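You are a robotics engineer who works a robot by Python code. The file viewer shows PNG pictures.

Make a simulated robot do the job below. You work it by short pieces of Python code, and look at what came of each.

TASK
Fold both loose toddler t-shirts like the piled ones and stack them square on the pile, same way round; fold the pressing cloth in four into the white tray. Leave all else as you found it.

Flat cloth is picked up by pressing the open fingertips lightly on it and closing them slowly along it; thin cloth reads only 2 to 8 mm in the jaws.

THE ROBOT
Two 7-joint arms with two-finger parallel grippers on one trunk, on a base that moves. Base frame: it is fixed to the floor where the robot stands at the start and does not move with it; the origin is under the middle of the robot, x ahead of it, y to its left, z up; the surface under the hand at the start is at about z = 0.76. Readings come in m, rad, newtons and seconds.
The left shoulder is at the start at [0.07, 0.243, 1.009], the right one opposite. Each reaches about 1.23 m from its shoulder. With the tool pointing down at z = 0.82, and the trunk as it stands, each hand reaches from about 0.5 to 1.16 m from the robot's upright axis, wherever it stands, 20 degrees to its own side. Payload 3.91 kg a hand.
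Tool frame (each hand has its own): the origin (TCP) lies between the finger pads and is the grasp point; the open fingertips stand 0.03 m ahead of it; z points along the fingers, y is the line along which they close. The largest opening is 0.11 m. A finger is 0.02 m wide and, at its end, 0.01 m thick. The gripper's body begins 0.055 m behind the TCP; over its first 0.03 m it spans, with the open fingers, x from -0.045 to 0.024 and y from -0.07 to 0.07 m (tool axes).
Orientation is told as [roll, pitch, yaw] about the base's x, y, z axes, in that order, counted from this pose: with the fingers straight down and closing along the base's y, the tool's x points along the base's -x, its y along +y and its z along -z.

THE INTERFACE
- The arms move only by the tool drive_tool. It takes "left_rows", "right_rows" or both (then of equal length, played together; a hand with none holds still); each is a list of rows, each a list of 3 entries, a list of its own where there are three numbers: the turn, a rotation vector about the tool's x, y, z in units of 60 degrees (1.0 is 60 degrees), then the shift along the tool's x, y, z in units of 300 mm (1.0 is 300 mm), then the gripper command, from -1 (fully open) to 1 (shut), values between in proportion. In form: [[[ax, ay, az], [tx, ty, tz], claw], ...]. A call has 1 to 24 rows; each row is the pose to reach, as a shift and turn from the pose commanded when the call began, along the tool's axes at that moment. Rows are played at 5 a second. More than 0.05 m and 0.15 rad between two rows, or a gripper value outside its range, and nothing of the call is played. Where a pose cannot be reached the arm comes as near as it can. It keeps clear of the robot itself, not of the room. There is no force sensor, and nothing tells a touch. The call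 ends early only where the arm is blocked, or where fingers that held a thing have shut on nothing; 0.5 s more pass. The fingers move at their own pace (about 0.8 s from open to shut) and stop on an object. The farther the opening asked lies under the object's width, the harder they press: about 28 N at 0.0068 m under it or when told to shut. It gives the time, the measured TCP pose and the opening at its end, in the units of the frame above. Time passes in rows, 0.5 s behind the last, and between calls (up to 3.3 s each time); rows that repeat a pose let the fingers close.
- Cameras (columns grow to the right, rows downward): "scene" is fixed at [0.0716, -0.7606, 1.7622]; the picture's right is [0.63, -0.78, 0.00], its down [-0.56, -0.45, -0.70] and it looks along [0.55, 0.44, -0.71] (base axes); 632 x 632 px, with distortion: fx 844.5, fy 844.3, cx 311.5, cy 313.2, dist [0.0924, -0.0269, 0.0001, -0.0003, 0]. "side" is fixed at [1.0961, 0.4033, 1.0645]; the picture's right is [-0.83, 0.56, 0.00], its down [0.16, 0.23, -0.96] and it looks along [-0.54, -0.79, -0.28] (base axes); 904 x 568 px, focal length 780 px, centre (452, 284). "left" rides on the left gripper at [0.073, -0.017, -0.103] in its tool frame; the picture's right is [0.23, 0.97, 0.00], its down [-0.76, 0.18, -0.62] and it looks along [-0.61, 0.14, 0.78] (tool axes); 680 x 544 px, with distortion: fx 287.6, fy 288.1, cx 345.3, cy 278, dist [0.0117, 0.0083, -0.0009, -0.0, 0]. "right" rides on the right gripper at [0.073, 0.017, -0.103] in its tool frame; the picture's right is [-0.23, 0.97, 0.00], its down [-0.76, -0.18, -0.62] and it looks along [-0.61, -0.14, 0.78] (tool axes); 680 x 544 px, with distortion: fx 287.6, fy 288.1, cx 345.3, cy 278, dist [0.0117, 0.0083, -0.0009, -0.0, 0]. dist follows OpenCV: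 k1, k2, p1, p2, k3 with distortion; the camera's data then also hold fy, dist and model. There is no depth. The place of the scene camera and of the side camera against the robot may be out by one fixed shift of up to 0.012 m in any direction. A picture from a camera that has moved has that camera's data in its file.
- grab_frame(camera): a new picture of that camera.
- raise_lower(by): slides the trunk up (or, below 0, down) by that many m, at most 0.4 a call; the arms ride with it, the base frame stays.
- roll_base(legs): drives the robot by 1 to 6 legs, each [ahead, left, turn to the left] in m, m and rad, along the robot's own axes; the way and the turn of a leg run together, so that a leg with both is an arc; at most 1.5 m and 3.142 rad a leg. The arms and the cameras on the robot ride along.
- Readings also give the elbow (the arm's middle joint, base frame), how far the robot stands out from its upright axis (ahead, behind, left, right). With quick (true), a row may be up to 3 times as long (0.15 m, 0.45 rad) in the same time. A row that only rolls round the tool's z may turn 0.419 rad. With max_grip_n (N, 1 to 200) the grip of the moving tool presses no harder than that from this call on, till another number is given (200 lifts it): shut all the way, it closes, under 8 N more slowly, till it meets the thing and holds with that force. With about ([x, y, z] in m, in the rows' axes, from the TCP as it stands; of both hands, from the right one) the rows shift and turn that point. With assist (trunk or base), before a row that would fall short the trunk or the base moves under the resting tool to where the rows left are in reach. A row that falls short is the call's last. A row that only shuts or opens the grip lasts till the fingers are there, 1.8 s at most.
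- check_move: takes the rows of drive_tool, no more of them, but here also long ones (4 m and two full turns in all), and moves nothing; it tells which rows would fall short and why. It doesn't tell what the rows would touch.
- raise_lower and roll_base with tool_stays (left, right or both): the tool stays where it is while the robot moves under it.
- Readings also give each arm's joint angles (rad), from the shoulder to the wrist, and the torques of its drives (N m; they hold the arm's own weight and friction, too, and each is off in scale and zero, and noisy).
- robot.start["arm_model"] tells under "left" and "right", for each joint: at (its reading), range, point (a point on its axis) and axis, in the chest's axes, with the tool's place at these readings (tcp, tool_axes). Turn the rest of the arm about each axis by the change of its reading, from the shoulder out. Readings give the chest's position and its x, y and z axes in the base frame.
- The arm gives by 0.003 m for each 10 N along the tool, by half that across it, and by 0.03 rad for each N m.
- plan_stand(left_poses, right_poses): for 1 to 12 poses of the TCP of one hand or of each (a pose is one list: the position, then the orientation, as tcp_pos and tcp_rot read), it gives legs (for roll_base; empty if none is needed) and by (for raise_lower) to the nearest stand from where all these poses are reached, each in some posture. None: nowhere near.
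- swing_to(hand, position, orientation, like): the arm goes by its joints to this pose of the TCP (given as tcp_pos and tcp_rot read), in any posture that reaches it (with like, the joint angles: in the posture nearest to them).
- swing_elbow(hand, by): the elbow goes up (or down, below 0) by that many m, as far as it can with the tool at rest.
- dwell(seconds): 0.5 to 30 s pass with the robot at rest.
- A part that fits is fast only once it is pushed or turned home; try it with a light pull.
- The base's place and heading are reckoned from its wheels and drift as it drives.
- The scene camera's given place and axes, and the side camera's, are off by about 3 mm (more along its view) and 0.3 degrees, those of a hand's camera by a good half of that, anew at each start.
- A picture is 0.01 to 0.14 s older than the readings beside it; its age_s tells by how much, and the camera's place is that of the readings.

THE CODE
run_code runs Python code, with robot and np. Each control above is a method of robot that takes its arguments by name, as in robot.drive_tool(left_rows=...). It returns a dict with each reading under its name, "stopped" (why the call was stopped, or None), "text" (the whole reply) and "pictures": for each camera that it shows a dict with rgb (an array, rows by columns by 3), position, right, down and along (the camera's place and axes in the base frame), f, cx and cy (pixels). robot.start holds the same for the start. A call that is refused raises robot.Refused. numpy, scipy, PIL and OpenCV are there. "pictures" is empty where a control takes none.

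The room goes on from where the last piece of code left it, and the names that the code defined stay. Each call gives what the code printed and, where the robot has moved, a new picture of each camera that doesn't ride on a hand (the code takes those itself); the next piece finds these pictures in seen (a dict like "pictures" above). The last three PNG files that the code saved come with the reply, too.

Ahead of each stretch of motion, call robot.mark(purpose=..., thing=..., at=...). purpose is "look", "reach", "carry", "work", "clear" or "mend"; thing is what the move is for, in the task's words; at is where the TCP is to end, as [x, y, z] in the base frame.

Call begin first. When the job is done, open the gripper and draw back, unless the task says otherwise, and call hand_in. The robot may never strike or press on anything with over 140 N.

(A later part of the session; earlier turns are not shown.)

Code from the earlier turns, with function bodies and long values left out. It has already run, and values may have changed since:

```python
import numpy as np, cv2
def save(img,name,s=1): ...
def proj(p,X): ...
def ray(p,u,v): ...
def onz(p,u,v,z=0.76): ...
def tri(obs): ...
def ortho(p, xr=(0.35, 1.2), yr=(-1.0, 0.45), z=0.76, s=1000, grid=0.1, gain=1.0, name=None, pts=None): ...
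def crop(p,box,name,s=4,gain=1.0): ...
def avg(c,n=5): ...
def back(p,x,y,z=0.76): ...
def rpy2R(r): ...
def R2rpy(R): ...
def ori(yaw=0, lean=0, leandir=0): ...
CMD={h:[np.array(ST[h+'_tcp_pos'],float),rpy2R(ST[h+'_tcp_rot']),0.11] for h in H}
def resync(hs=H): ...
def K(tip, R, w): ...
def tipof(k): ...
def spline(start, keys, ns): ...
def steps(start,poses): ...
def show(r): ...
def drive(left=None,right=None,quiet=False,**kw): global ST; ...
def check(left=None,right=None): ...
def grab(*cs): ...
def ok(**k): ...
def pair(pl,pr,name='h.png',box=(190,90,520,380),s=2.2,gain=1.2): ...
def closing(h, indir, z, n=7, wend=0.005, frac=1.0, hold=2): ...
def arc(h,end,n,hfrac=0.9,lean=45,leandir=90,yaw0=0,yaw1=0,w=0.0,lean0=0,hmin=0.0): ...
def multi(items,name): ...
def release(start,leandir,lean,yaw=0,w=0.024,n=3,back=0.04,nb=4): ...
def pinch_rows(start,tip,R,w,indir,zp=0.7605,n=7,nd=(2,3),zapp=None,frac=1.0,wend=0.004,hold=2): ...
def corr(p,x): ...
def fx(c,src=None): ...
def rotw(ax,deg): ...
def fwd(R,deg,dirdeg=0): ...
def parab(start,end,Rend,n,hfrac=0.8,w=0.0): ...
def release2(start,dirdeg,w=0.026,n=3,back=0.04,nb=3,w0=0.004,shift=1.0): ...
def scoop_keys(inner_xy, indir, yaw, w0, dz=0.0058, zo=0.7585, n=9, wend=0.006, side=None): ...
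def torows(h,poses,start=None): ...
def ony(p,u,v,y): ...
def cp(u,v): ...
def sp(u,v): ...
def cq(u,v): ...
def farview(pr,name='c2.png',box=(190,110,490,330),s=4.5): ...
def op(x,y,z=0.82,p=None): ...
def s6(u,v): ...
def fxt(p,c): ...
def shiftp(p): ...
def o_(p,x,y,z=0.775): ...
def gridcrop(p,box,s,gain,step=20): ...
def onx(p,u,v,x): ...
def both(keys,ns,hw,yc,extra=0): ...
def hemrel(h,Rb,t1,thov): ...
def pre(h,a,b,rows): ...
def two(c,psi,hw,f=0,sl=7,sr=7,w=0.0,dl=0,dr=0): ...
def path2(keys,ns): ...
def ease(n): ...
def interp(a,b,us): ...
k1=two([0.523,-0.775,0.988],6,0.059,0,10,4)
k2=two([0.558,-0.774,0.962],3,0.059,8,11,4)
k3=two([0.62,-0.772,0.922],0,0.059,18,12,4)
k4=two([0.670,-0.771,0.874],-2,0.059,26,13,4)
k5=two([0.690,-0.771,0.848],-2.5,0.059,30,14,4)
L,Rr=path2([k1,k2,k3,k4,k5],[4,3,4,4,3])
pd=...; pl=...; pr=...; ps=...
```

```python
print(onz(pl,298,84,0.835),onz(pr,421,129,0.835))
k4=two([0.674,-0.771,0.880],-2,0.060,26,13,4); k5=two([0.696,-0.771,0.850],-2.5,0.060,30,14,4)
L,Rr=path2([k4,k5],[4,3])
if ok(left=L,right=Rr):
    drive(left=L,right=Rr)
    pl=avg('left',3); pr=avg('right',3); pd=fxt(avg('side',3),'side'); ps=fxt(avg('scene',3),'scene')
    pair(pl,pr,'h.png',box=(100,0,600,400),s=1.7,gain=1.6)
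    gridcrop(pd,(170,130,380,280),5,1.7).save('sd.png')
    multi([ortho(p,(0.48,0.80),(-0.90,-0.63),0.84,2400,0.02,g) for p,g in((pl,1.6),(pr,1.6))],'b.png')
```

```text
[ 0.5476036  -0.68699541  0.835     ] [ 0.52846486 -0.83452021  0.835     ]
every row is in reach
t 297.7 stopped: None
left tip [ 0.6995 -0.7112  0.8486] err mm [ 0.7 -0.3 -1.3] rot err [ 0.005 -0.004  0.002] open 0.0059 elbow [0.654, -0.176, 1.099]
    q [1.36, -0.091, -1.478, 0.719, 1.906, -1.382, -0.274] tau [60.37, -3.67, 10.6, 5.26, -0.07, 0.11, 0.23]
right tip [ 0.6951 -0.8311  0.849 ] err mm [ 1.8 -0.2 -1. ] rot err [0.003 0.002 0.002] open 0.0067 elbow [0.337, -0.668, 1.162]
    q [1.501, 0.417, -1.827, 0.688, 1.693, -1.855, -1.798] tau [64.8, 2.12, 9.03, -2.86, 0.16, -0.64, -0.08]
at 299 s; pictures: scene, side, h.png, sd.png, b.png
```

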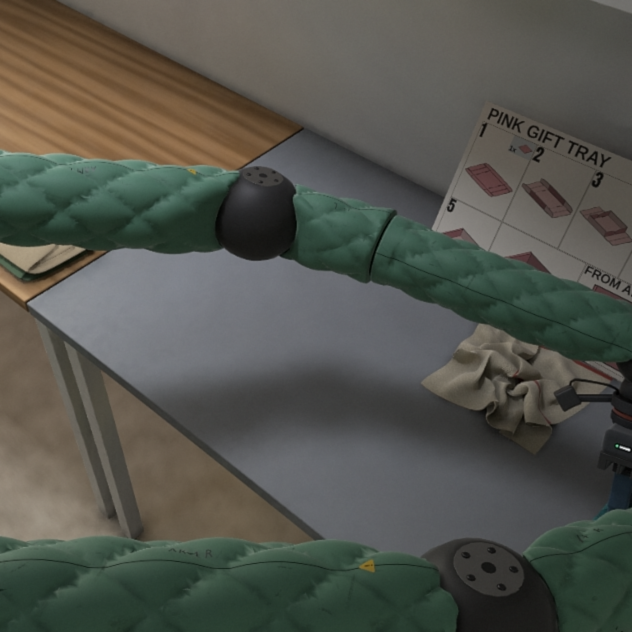

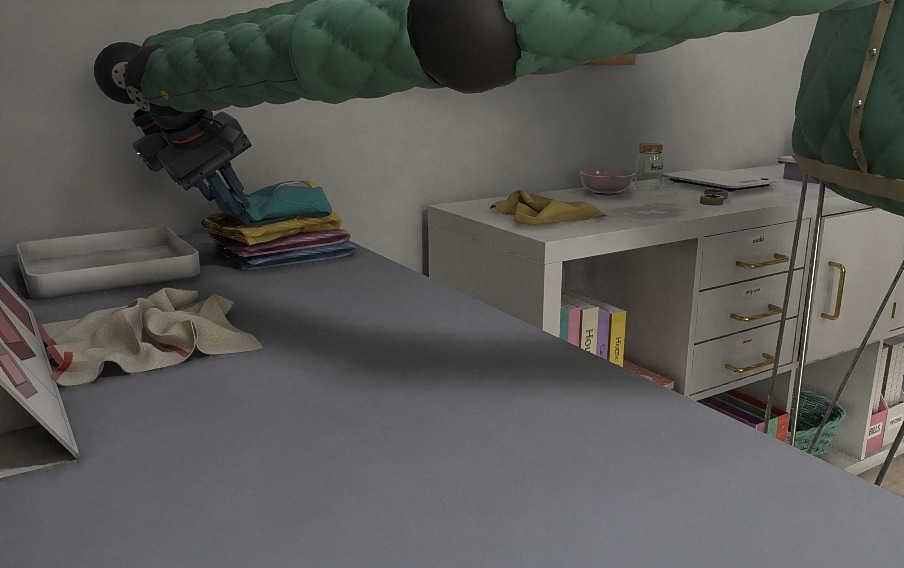

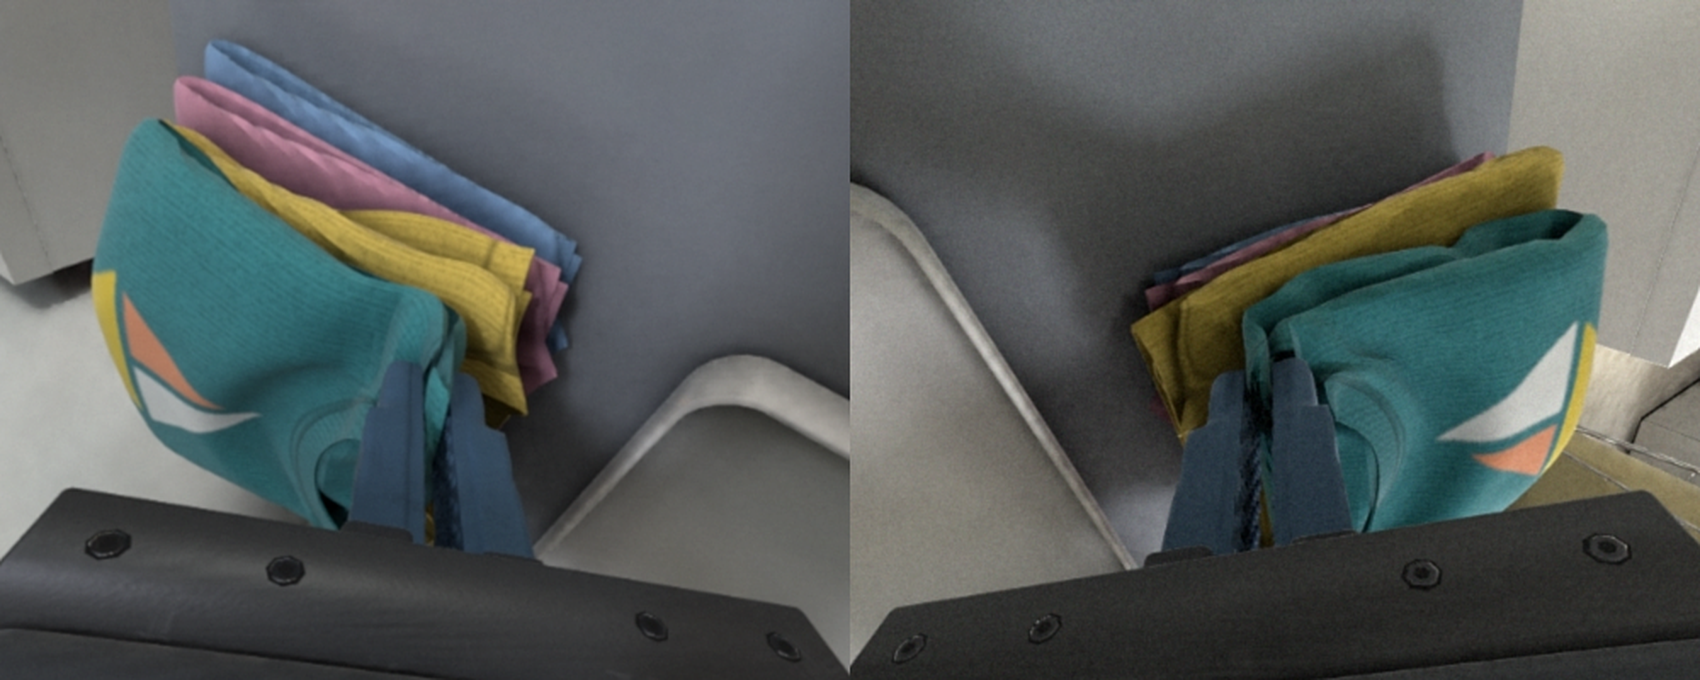

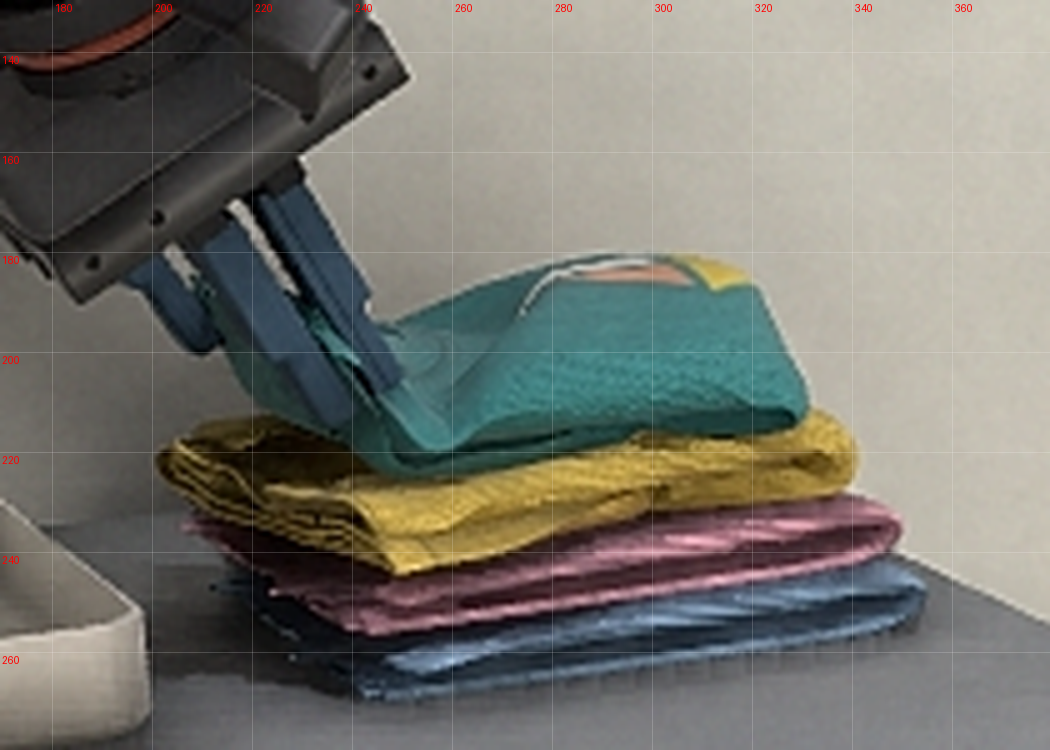

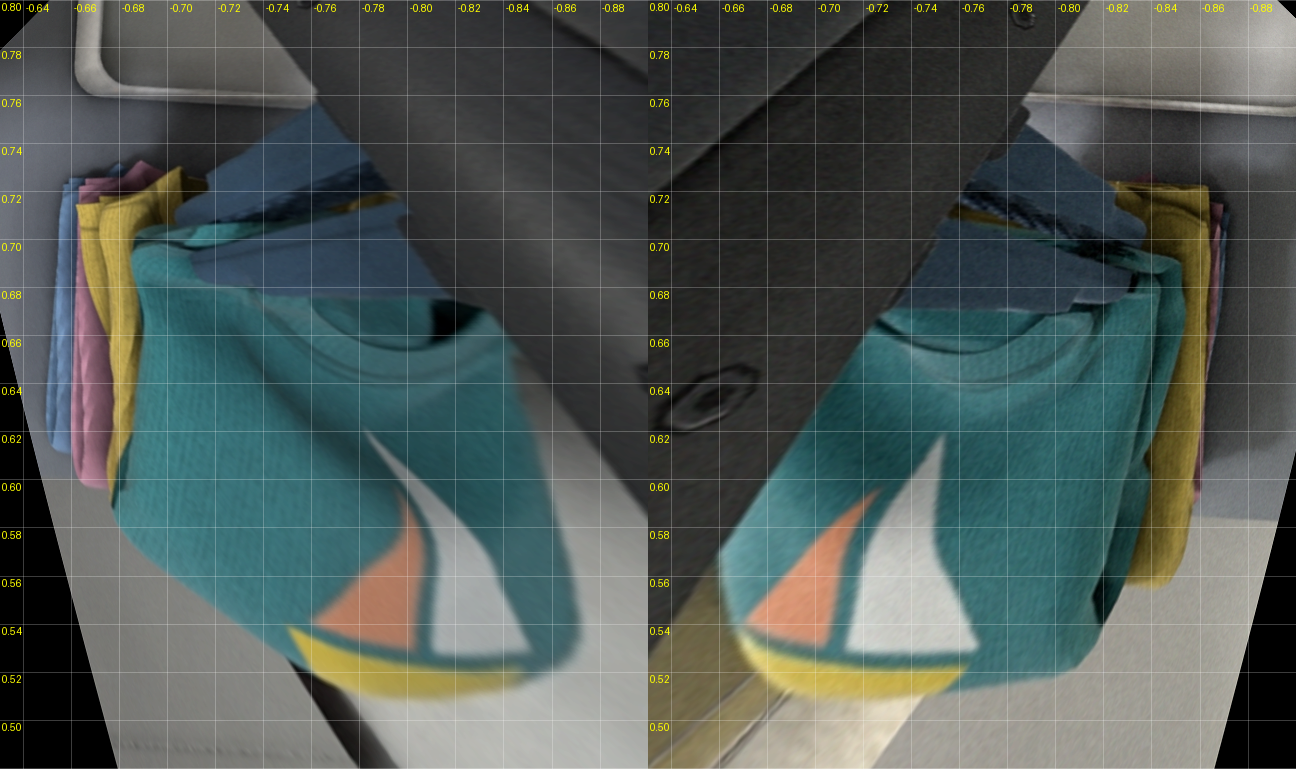

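```python
multi([gridcrop(pl,(140,50,400,330),3.4,1.7),gridcrop(pr,(320,70,580,350),3.4,1.7)],'a.png')
```

```text
at 299 s; pictures: a.png
```

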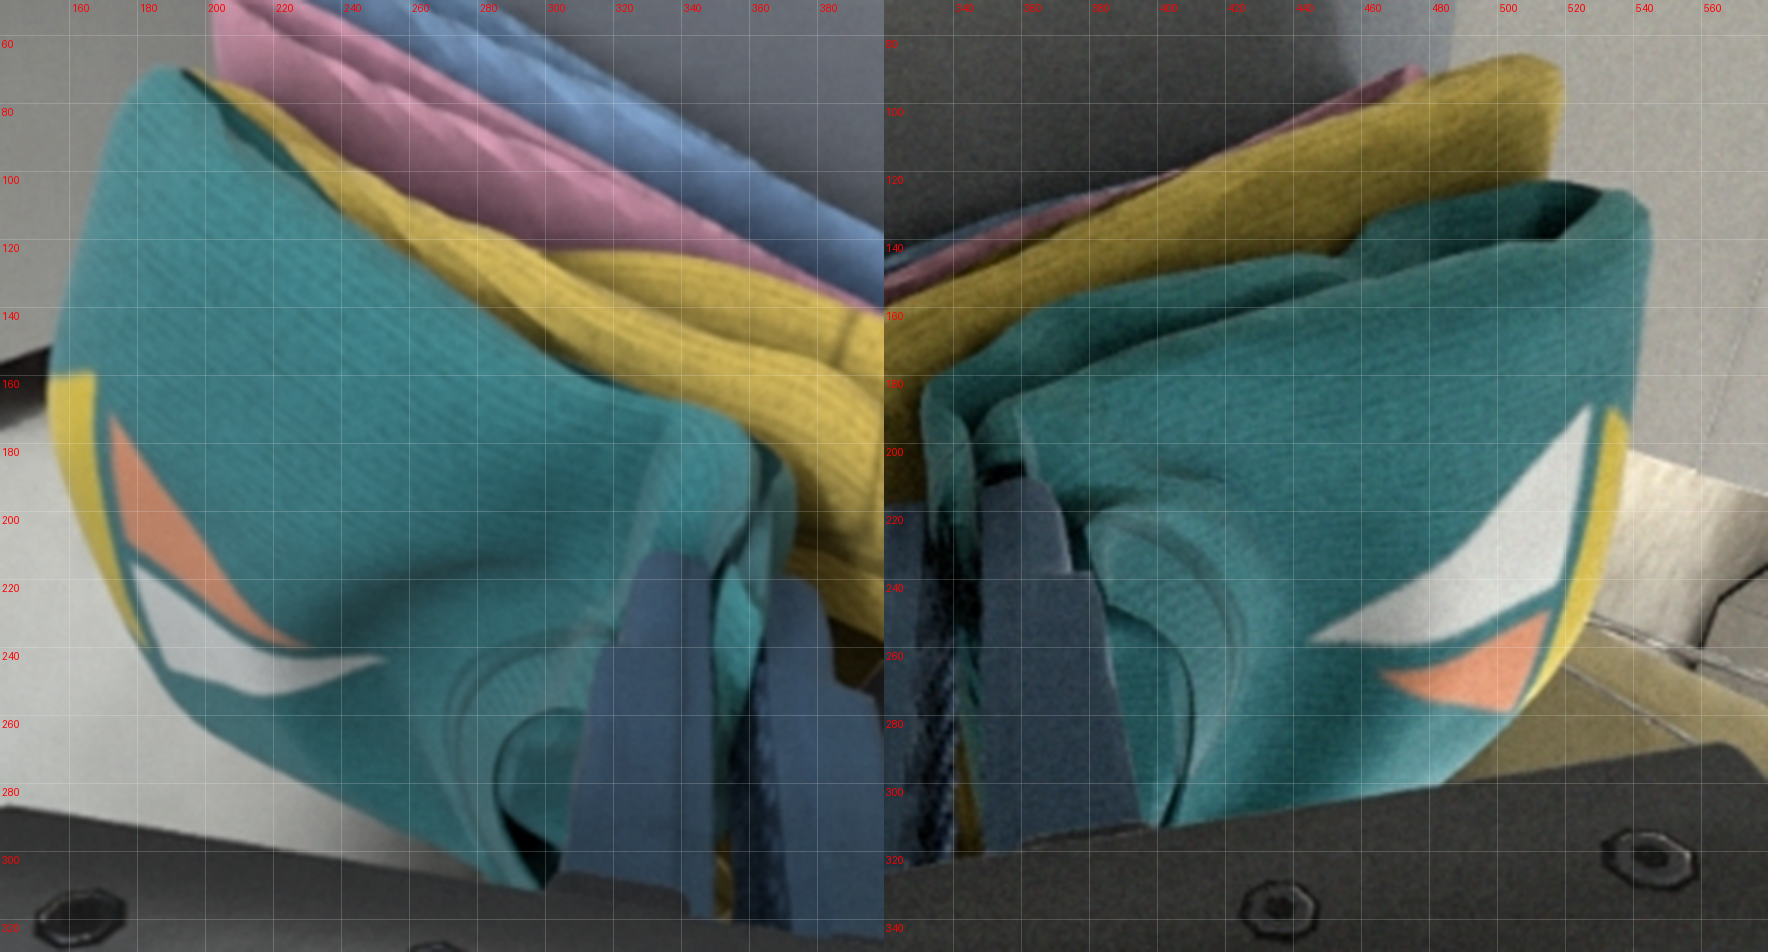

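```python
for nm,a,b in (('white tip',(254,243),(444,258)),('orange tip',(231,240),(465,268)),('orange L',(172,171),(505,279)),('orange mid',(177,208),(515,249)),('white mid',(178,215),(518,241)),('white R',(188,246),(527,189))):
    X,e=tri([(pl,*a),(pr,*b)]); print(nm,X.round(4),np.round(e,4))
print('fold L',tri([(pl,187,69),(pd,330,213)]))
print('fold R',[onz(pr,541,129,z).round(4) for z in (0.84,0.85,0.86)])
print('yellow R',onz(pr,517,88,0.822))
```

```text
white tip [ 0.6313 -0.7669  0.8502] [0.0014 0.0014]
orange tip [ 0.6239 -0.7601  0.8629] [0.001 0.001]
orange L [ 0.5864 -0.7248  0.8681] [0.0017 0.0017]
orange mid [ 0.5821 -0.7541  0.8696] [0.0014 0.0014]
white mid [ 0.5808 -0.7609  0.8698] [0.0014 0.0014]
white R [ 0.5752 -0.7981  0.8665] [0.001 0.001]
fold L (array([ 0.57348346, -0.68230379,  0.83144799]), [0.0009658808555724838, 0.0009658808555723727])
fold R [array([ 0.527 , -0.8122,  0.84  ]), array([ 0.5437, -0.82  ,  0.85  ]), array([ 0.5603, -0.8279,  0.86  ])]
yellow R [ 0.53313335 -0.83905161  0.822     ]
at 299 s; pictures: none, as the robot has not moved
```

```python
k=two([0.672,-0.772,0.858],0.5,0.063,32,14,4)
L,Rr=path2([k],[4])
if ok(left=L,right=Rr):
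    robot.mark(purpose='mend',thing='teal t-shirt (squaring it on the pile)',at=[float(v) for v in L[-1][0]])
    drive(left=L,right=Rr)
    pl=avg('left',3); pr=avg('right',3); pd=fxt(avg('side',3),'side')
    multi([gridcrop(pl,(140,50,400,330),3.4,1.7),gridcrop(pr,(320,70,580,350),3.4,1.7)],'a.png')
    gridcrop(pd,(170,130,380,280),5,1.7).save('sd.png')
```

```text
every row is in reach
t 300.9 stopped: None
left tip [ 0.6716 -0.7086  0.8578] err mm [ 0.2  0.2 -0.2] rot err [ 0.006  0.001 -0.   ] open 0.0058 elbow [0.668, -0.159, 1.098]
    q [1.36, -0.049, -1.492, 0.836, 1.939, -1.332, -0.161] tau [58.28, -4.73, 12.22, 5.46, 0.28, -0.23, 0.32]
right tip [ 0.6733 -0.8353  0.8592] err mm [ 0.7 -0.3  1.2] rot err [ 0.002 -0.002  0.   ] open 0.0067 elbow [0.318, -0.684, 1.176]
    q [1.531, 0.463, -1.873, 0.775, 1.7, -1.868, -1.812] tau [62.82, 0.73, 10.36, -3.43, -0.13, -0.55, -0.03]
at 302 s; pictures: scene, side, a.png, sd.png
```

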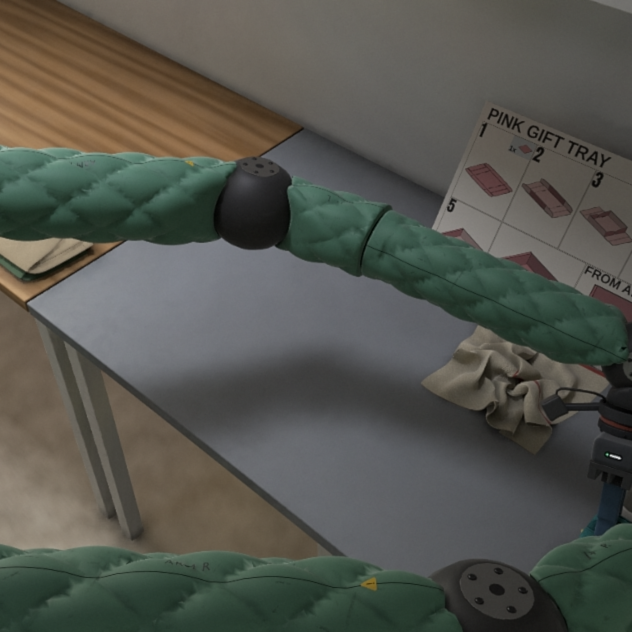

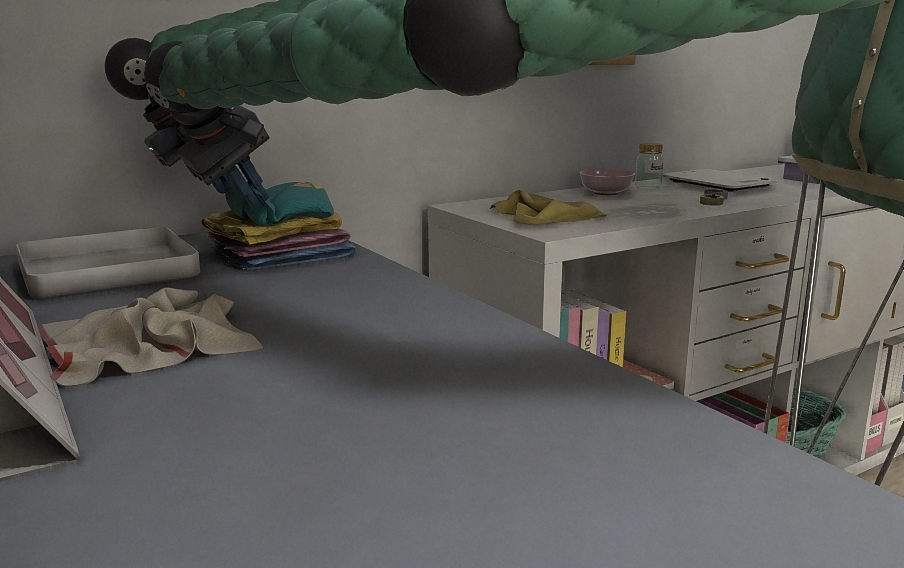

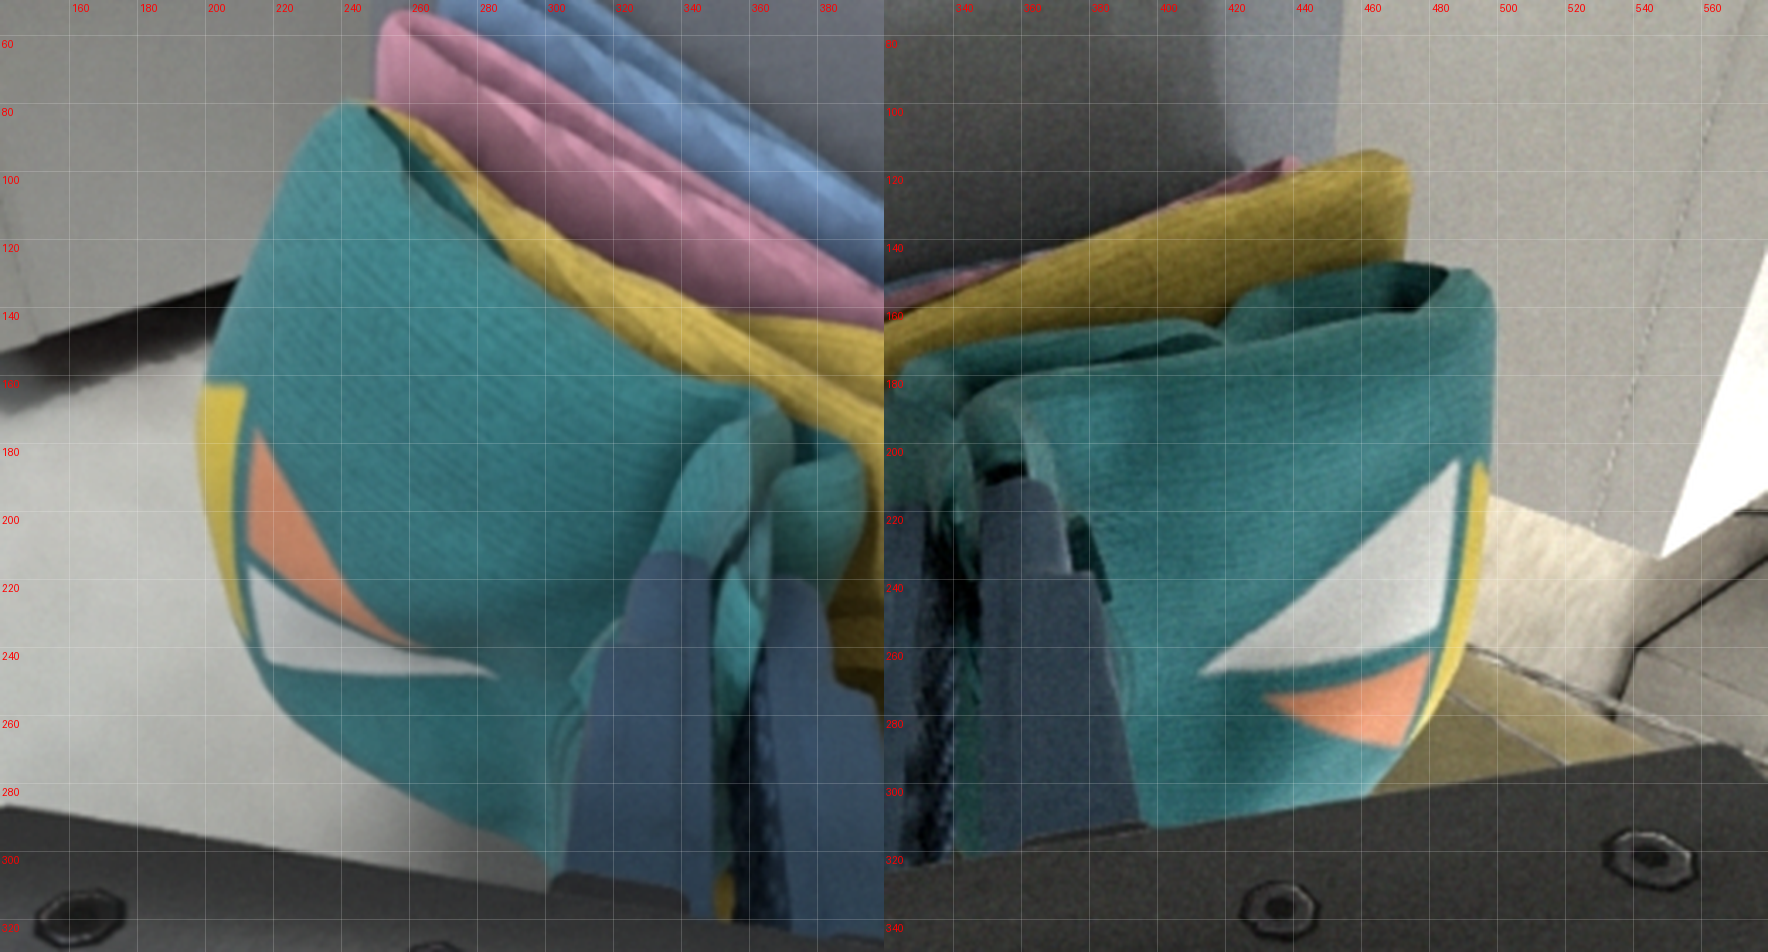

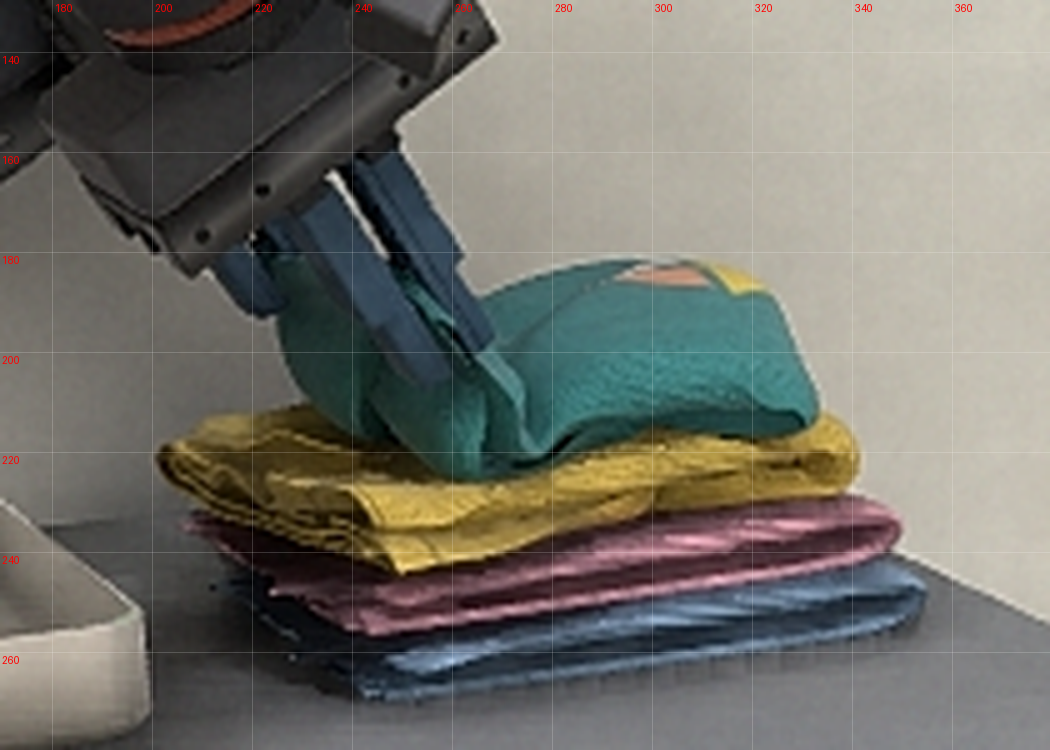

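```python
u1=two([0.61,-0.773,0.94],0,0.062,16,12,4); u2=two([0.55,-0.775,0.998],3,0.062,4,11,4); u3=two([0.522,-0.776,1.0],6,0.062,0,10,4)
L,Rr=path2([u1,u2,u3],[4,4,3])
if ok(left=L,right=Rr):
    robot.mark(purpose='mend',thing='teal t-shirt (squaring it on the pile)',at=[0.69,-0.71,0.868])
    drive(left=L,right=Rr)
    pl=avg('left',3); pr=avg('right',3); pd=fxt(avg('side',3),'side')
    multi([gridcrop(pl,(280,35,520,275),3.6,1.7),gridcrop(pr,(175,60,415,300),3.6,1.7)],'a.png')
    gridcrop(pd,(190,70,400,280),5,1.7).save('sd.png')
```

```text
every row is in reach
t 304.4 stopped: None
left tip [ 0.5158 -0.7139  0.999 ] err mm [ 0.2  0.4 -0.9] rot err [ 0.002 -0.003  0.003] open 0.0058 elbow [0.654, -0.188, 1.264]
    q [1.684, -0.11, -1.679, 1.311, 1.616, -1.326, 0.503] tau [53.58, 1.37, 15.89, 0.28, -0.33, 0.28, 0.16]
right tip [ 0.5287 -0.8377  1.0001] err mm [ 0.1 -0.2  0.1] rot err [ 0.003 -0.003 -0.001] open 0.0065 elbow [0.024, -0.787, 1.238]
    q [1.686, 1.047, -1.688, 1.56, 1.691, -1.553, -1.712] tau [44.98, -4.5, 18.13, -0.57, 0.29, 0.09, -0.11]
at 305 s; pictures: scene, side, a.png, sd.png
```

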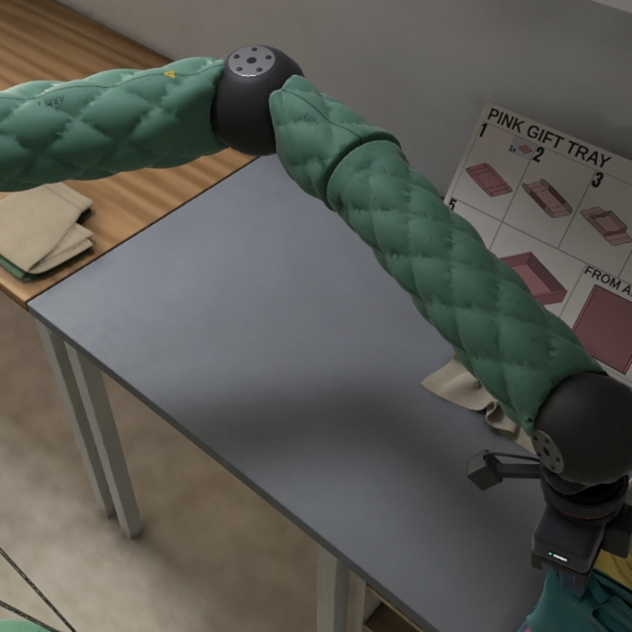

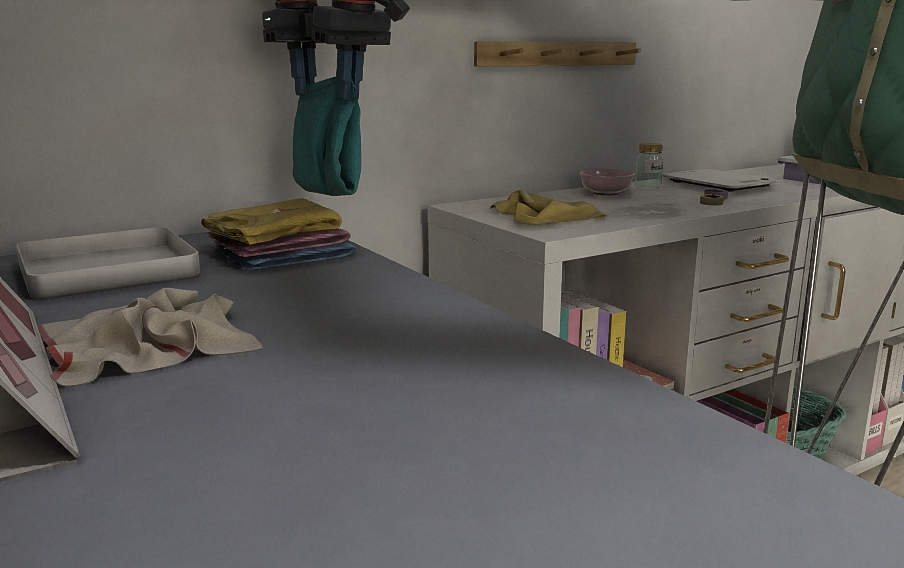

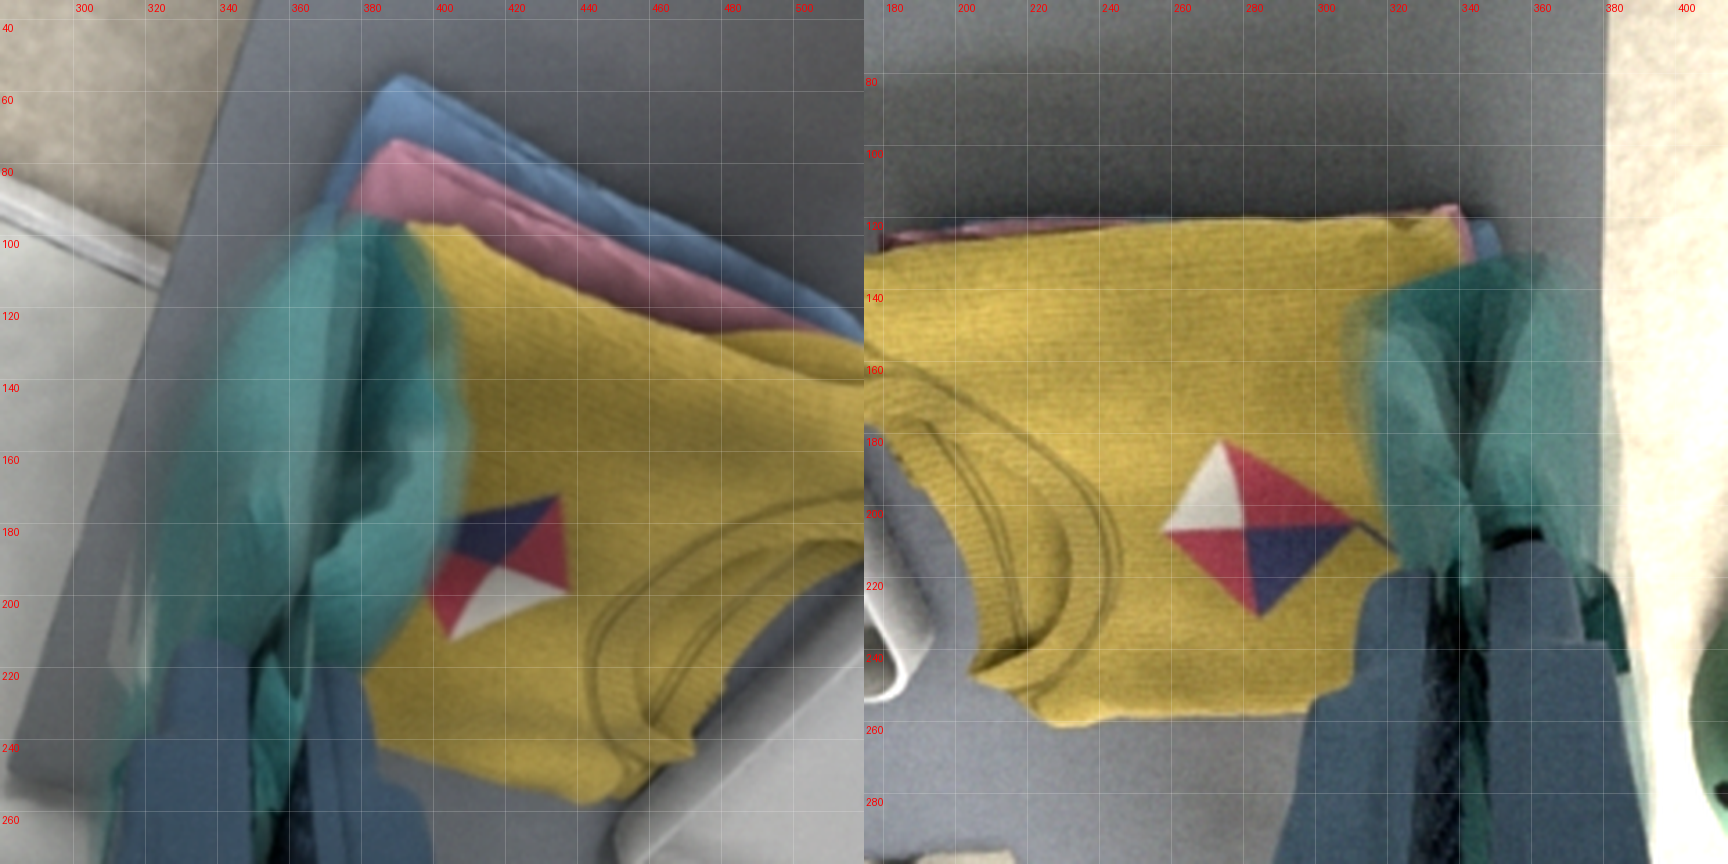

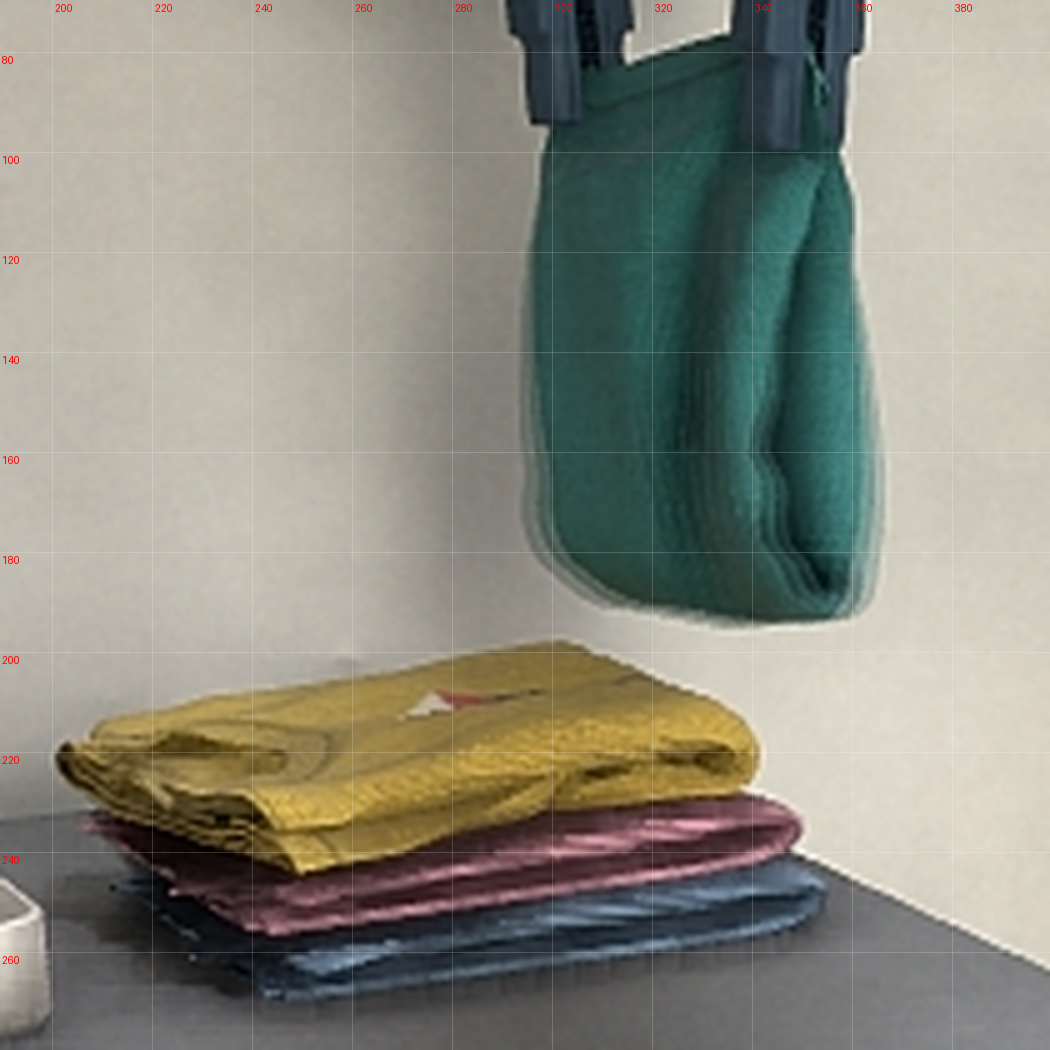

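```python
pl,pr,pd=grab('left','right','side'); pd=fxt(pd,'side')
multi([gridcrop(pl,(280,35,520,275),3.6,1.7),gridcrop(pr,(175,60,415,300),3.6,1.7)],'a.png')
gridcrop(pd,(190,70,400,280),5,1.7).save('sd.png')
```

```text
at 307 s; pictures: a.png, sd.png
```

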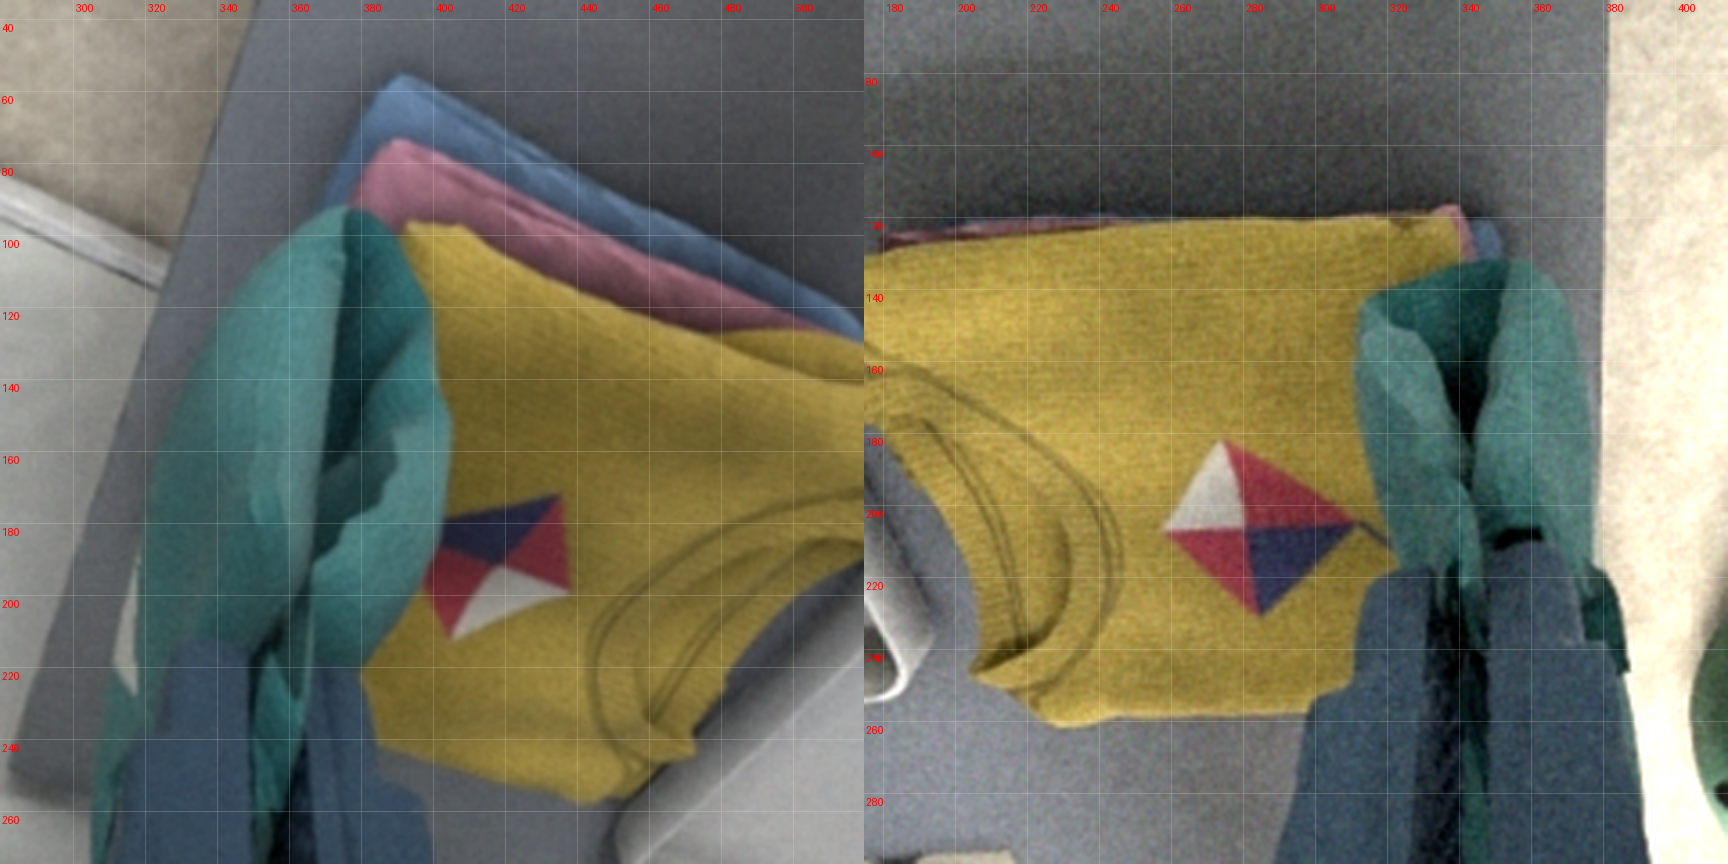

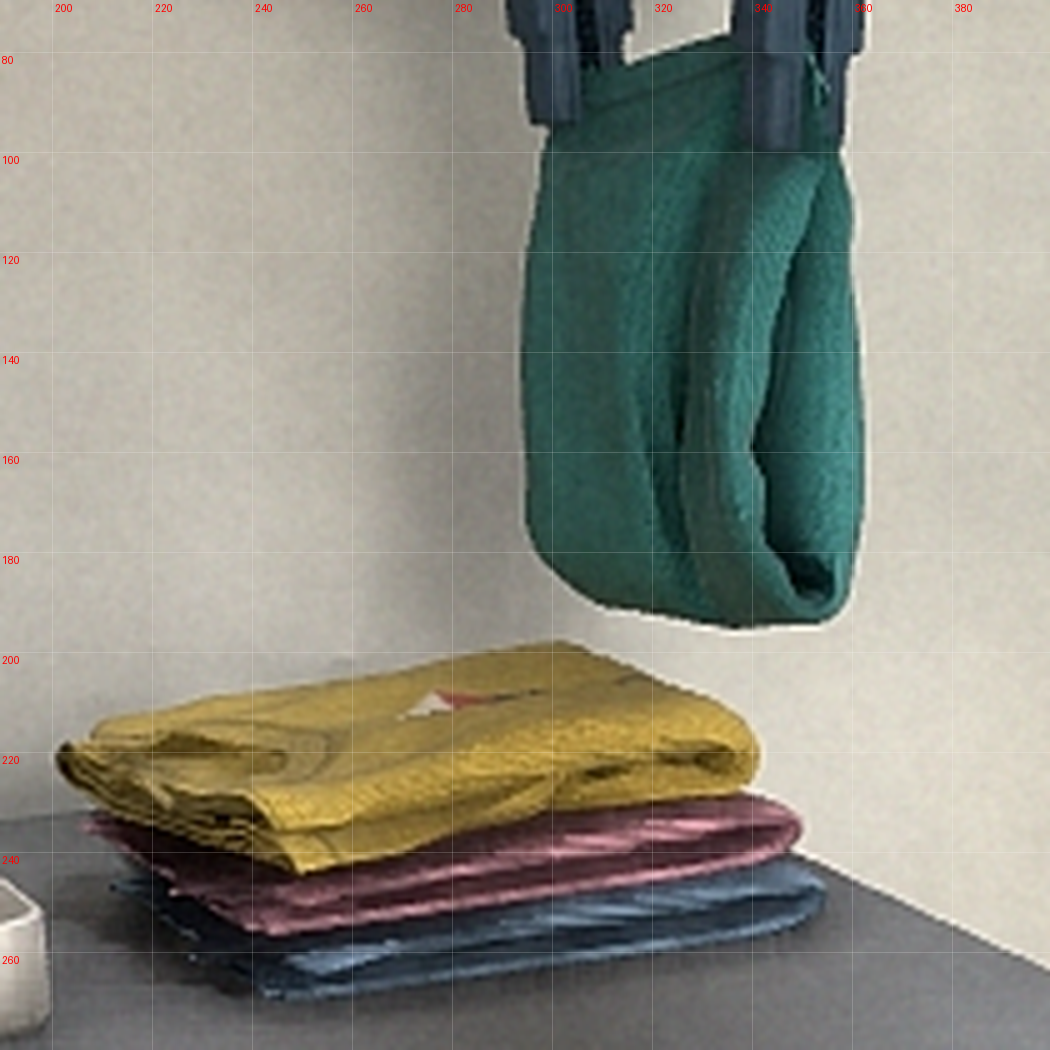

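```python
print('L',tri([(pl,376,93),(pd,354,192)]))
print('R',[onz(pr,353,132,z).round(4) for z in (0.84,0.85,0.86)],[onz(pr,314,143,z).round(4) for z in (0.86,0.87)])
print('yellow',onz(pl,392,97,0.822),onz(pr,338,122,0.822),'pink',onz(pl,389,74,0.795),onz(pr,339,117,0.795))
```

```text
L (array([ 0.52735526, -0.68678523,  0.85790389]), [0.001974336066092689, 0.0019743360660927625])
R [array([ 0.519 , -0.8367,  0.84  ]), array([ 0.519 , -0.8396,  0.85  ]), array([ 0.5191, -0.8425,  0.86  ])] [array([ 0.5541, -0.838 ,  0.86  ]), array([ 0.5528, -0.841 ,  0.87  ])]
yellow [ 0.54562338 -0.69258349  0.822     ] [ 0.5323572  -0.84209864  0.822     ] pink [ 0.53999842 -0.68315071  0.795     ] [ 0.53179852 -0.83968309  0.795     ]
at 307 s; pictures: none, as the robot has not moved
```

```python
k1=two([0.541,-0.775,0.976],5.5,0.062,3,10,4); k2=two([0.575,-0.774,0.948],4,0.062,10,11,4); k3=two([0.626,-0.772,0.910],3,0.062,20,12,4)
k4=two([0.663,-0.771,0.872],2,0.062,28,13,4); k5=two([0.680,-0.771,0.846],1.5,0.062,32,14,4)
L,Rr=path2([k1,k2,k3,k4,k5],[4,3,4,4,3])
print(steps(CMD['left'],L),steps(CMD['right'],Rr))
if ok(left=L,right=Rr):
    robot.mark(purpose='carry',thing='folded teal t-shirt onto the pile',at=[float(v) for v in L[-1][0]])
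    drive(left=L,right=Rr)
    pl=avg('left',3); pr=avg('right',3); pd=fxt(avg('side',3),'side')
    multi([gridcrop(pl,(140,30,420,330),3.2,1.7),gridcrop(pr,(300,60,580,360),3.2,1.7)],'a.png')
    gridcrop(pd,(170,130,380,280),5,1.7).save('sd.png')
```

```text
(np.float64(0.01790907565780282), 0.04395419519861929) (np.float64(0.01746529108534044), 0.043850303403239935)
every row is in reach
t 311.5 stopped: None
left tip [ 0.6781 -0.7085  0.8451] err mm [-0.3  0.5 -0.9] rot err [ 0.001 -0.    -0.002] open 0.0058 elbow [0.667, -0.158, 1.091]
    q [1.346, -0.049, -1.489, 0.822, 1.929, -1.319, -0.166] tau [60.16, -3.65, 10.41, 6.02, 0.13, 0.18, 0.22]
right tip [ 0.6819 -0.833   0.8465] err mm [ 0.2 -0.1  0.5] rot err [ 0.004 -0.005 -0.   ] open 0.0065 elbow [0.328, -0.676, 1.165]
    q [1.508, 0.438, -1.852, 0.738, 1.676, -1.862, -1.84] tau [64.7, 1.73, 9.84, -3.17, -0.03, -0.52, -0.12]
at 312 s; pictures: scene, side, a.png, sd.png
```

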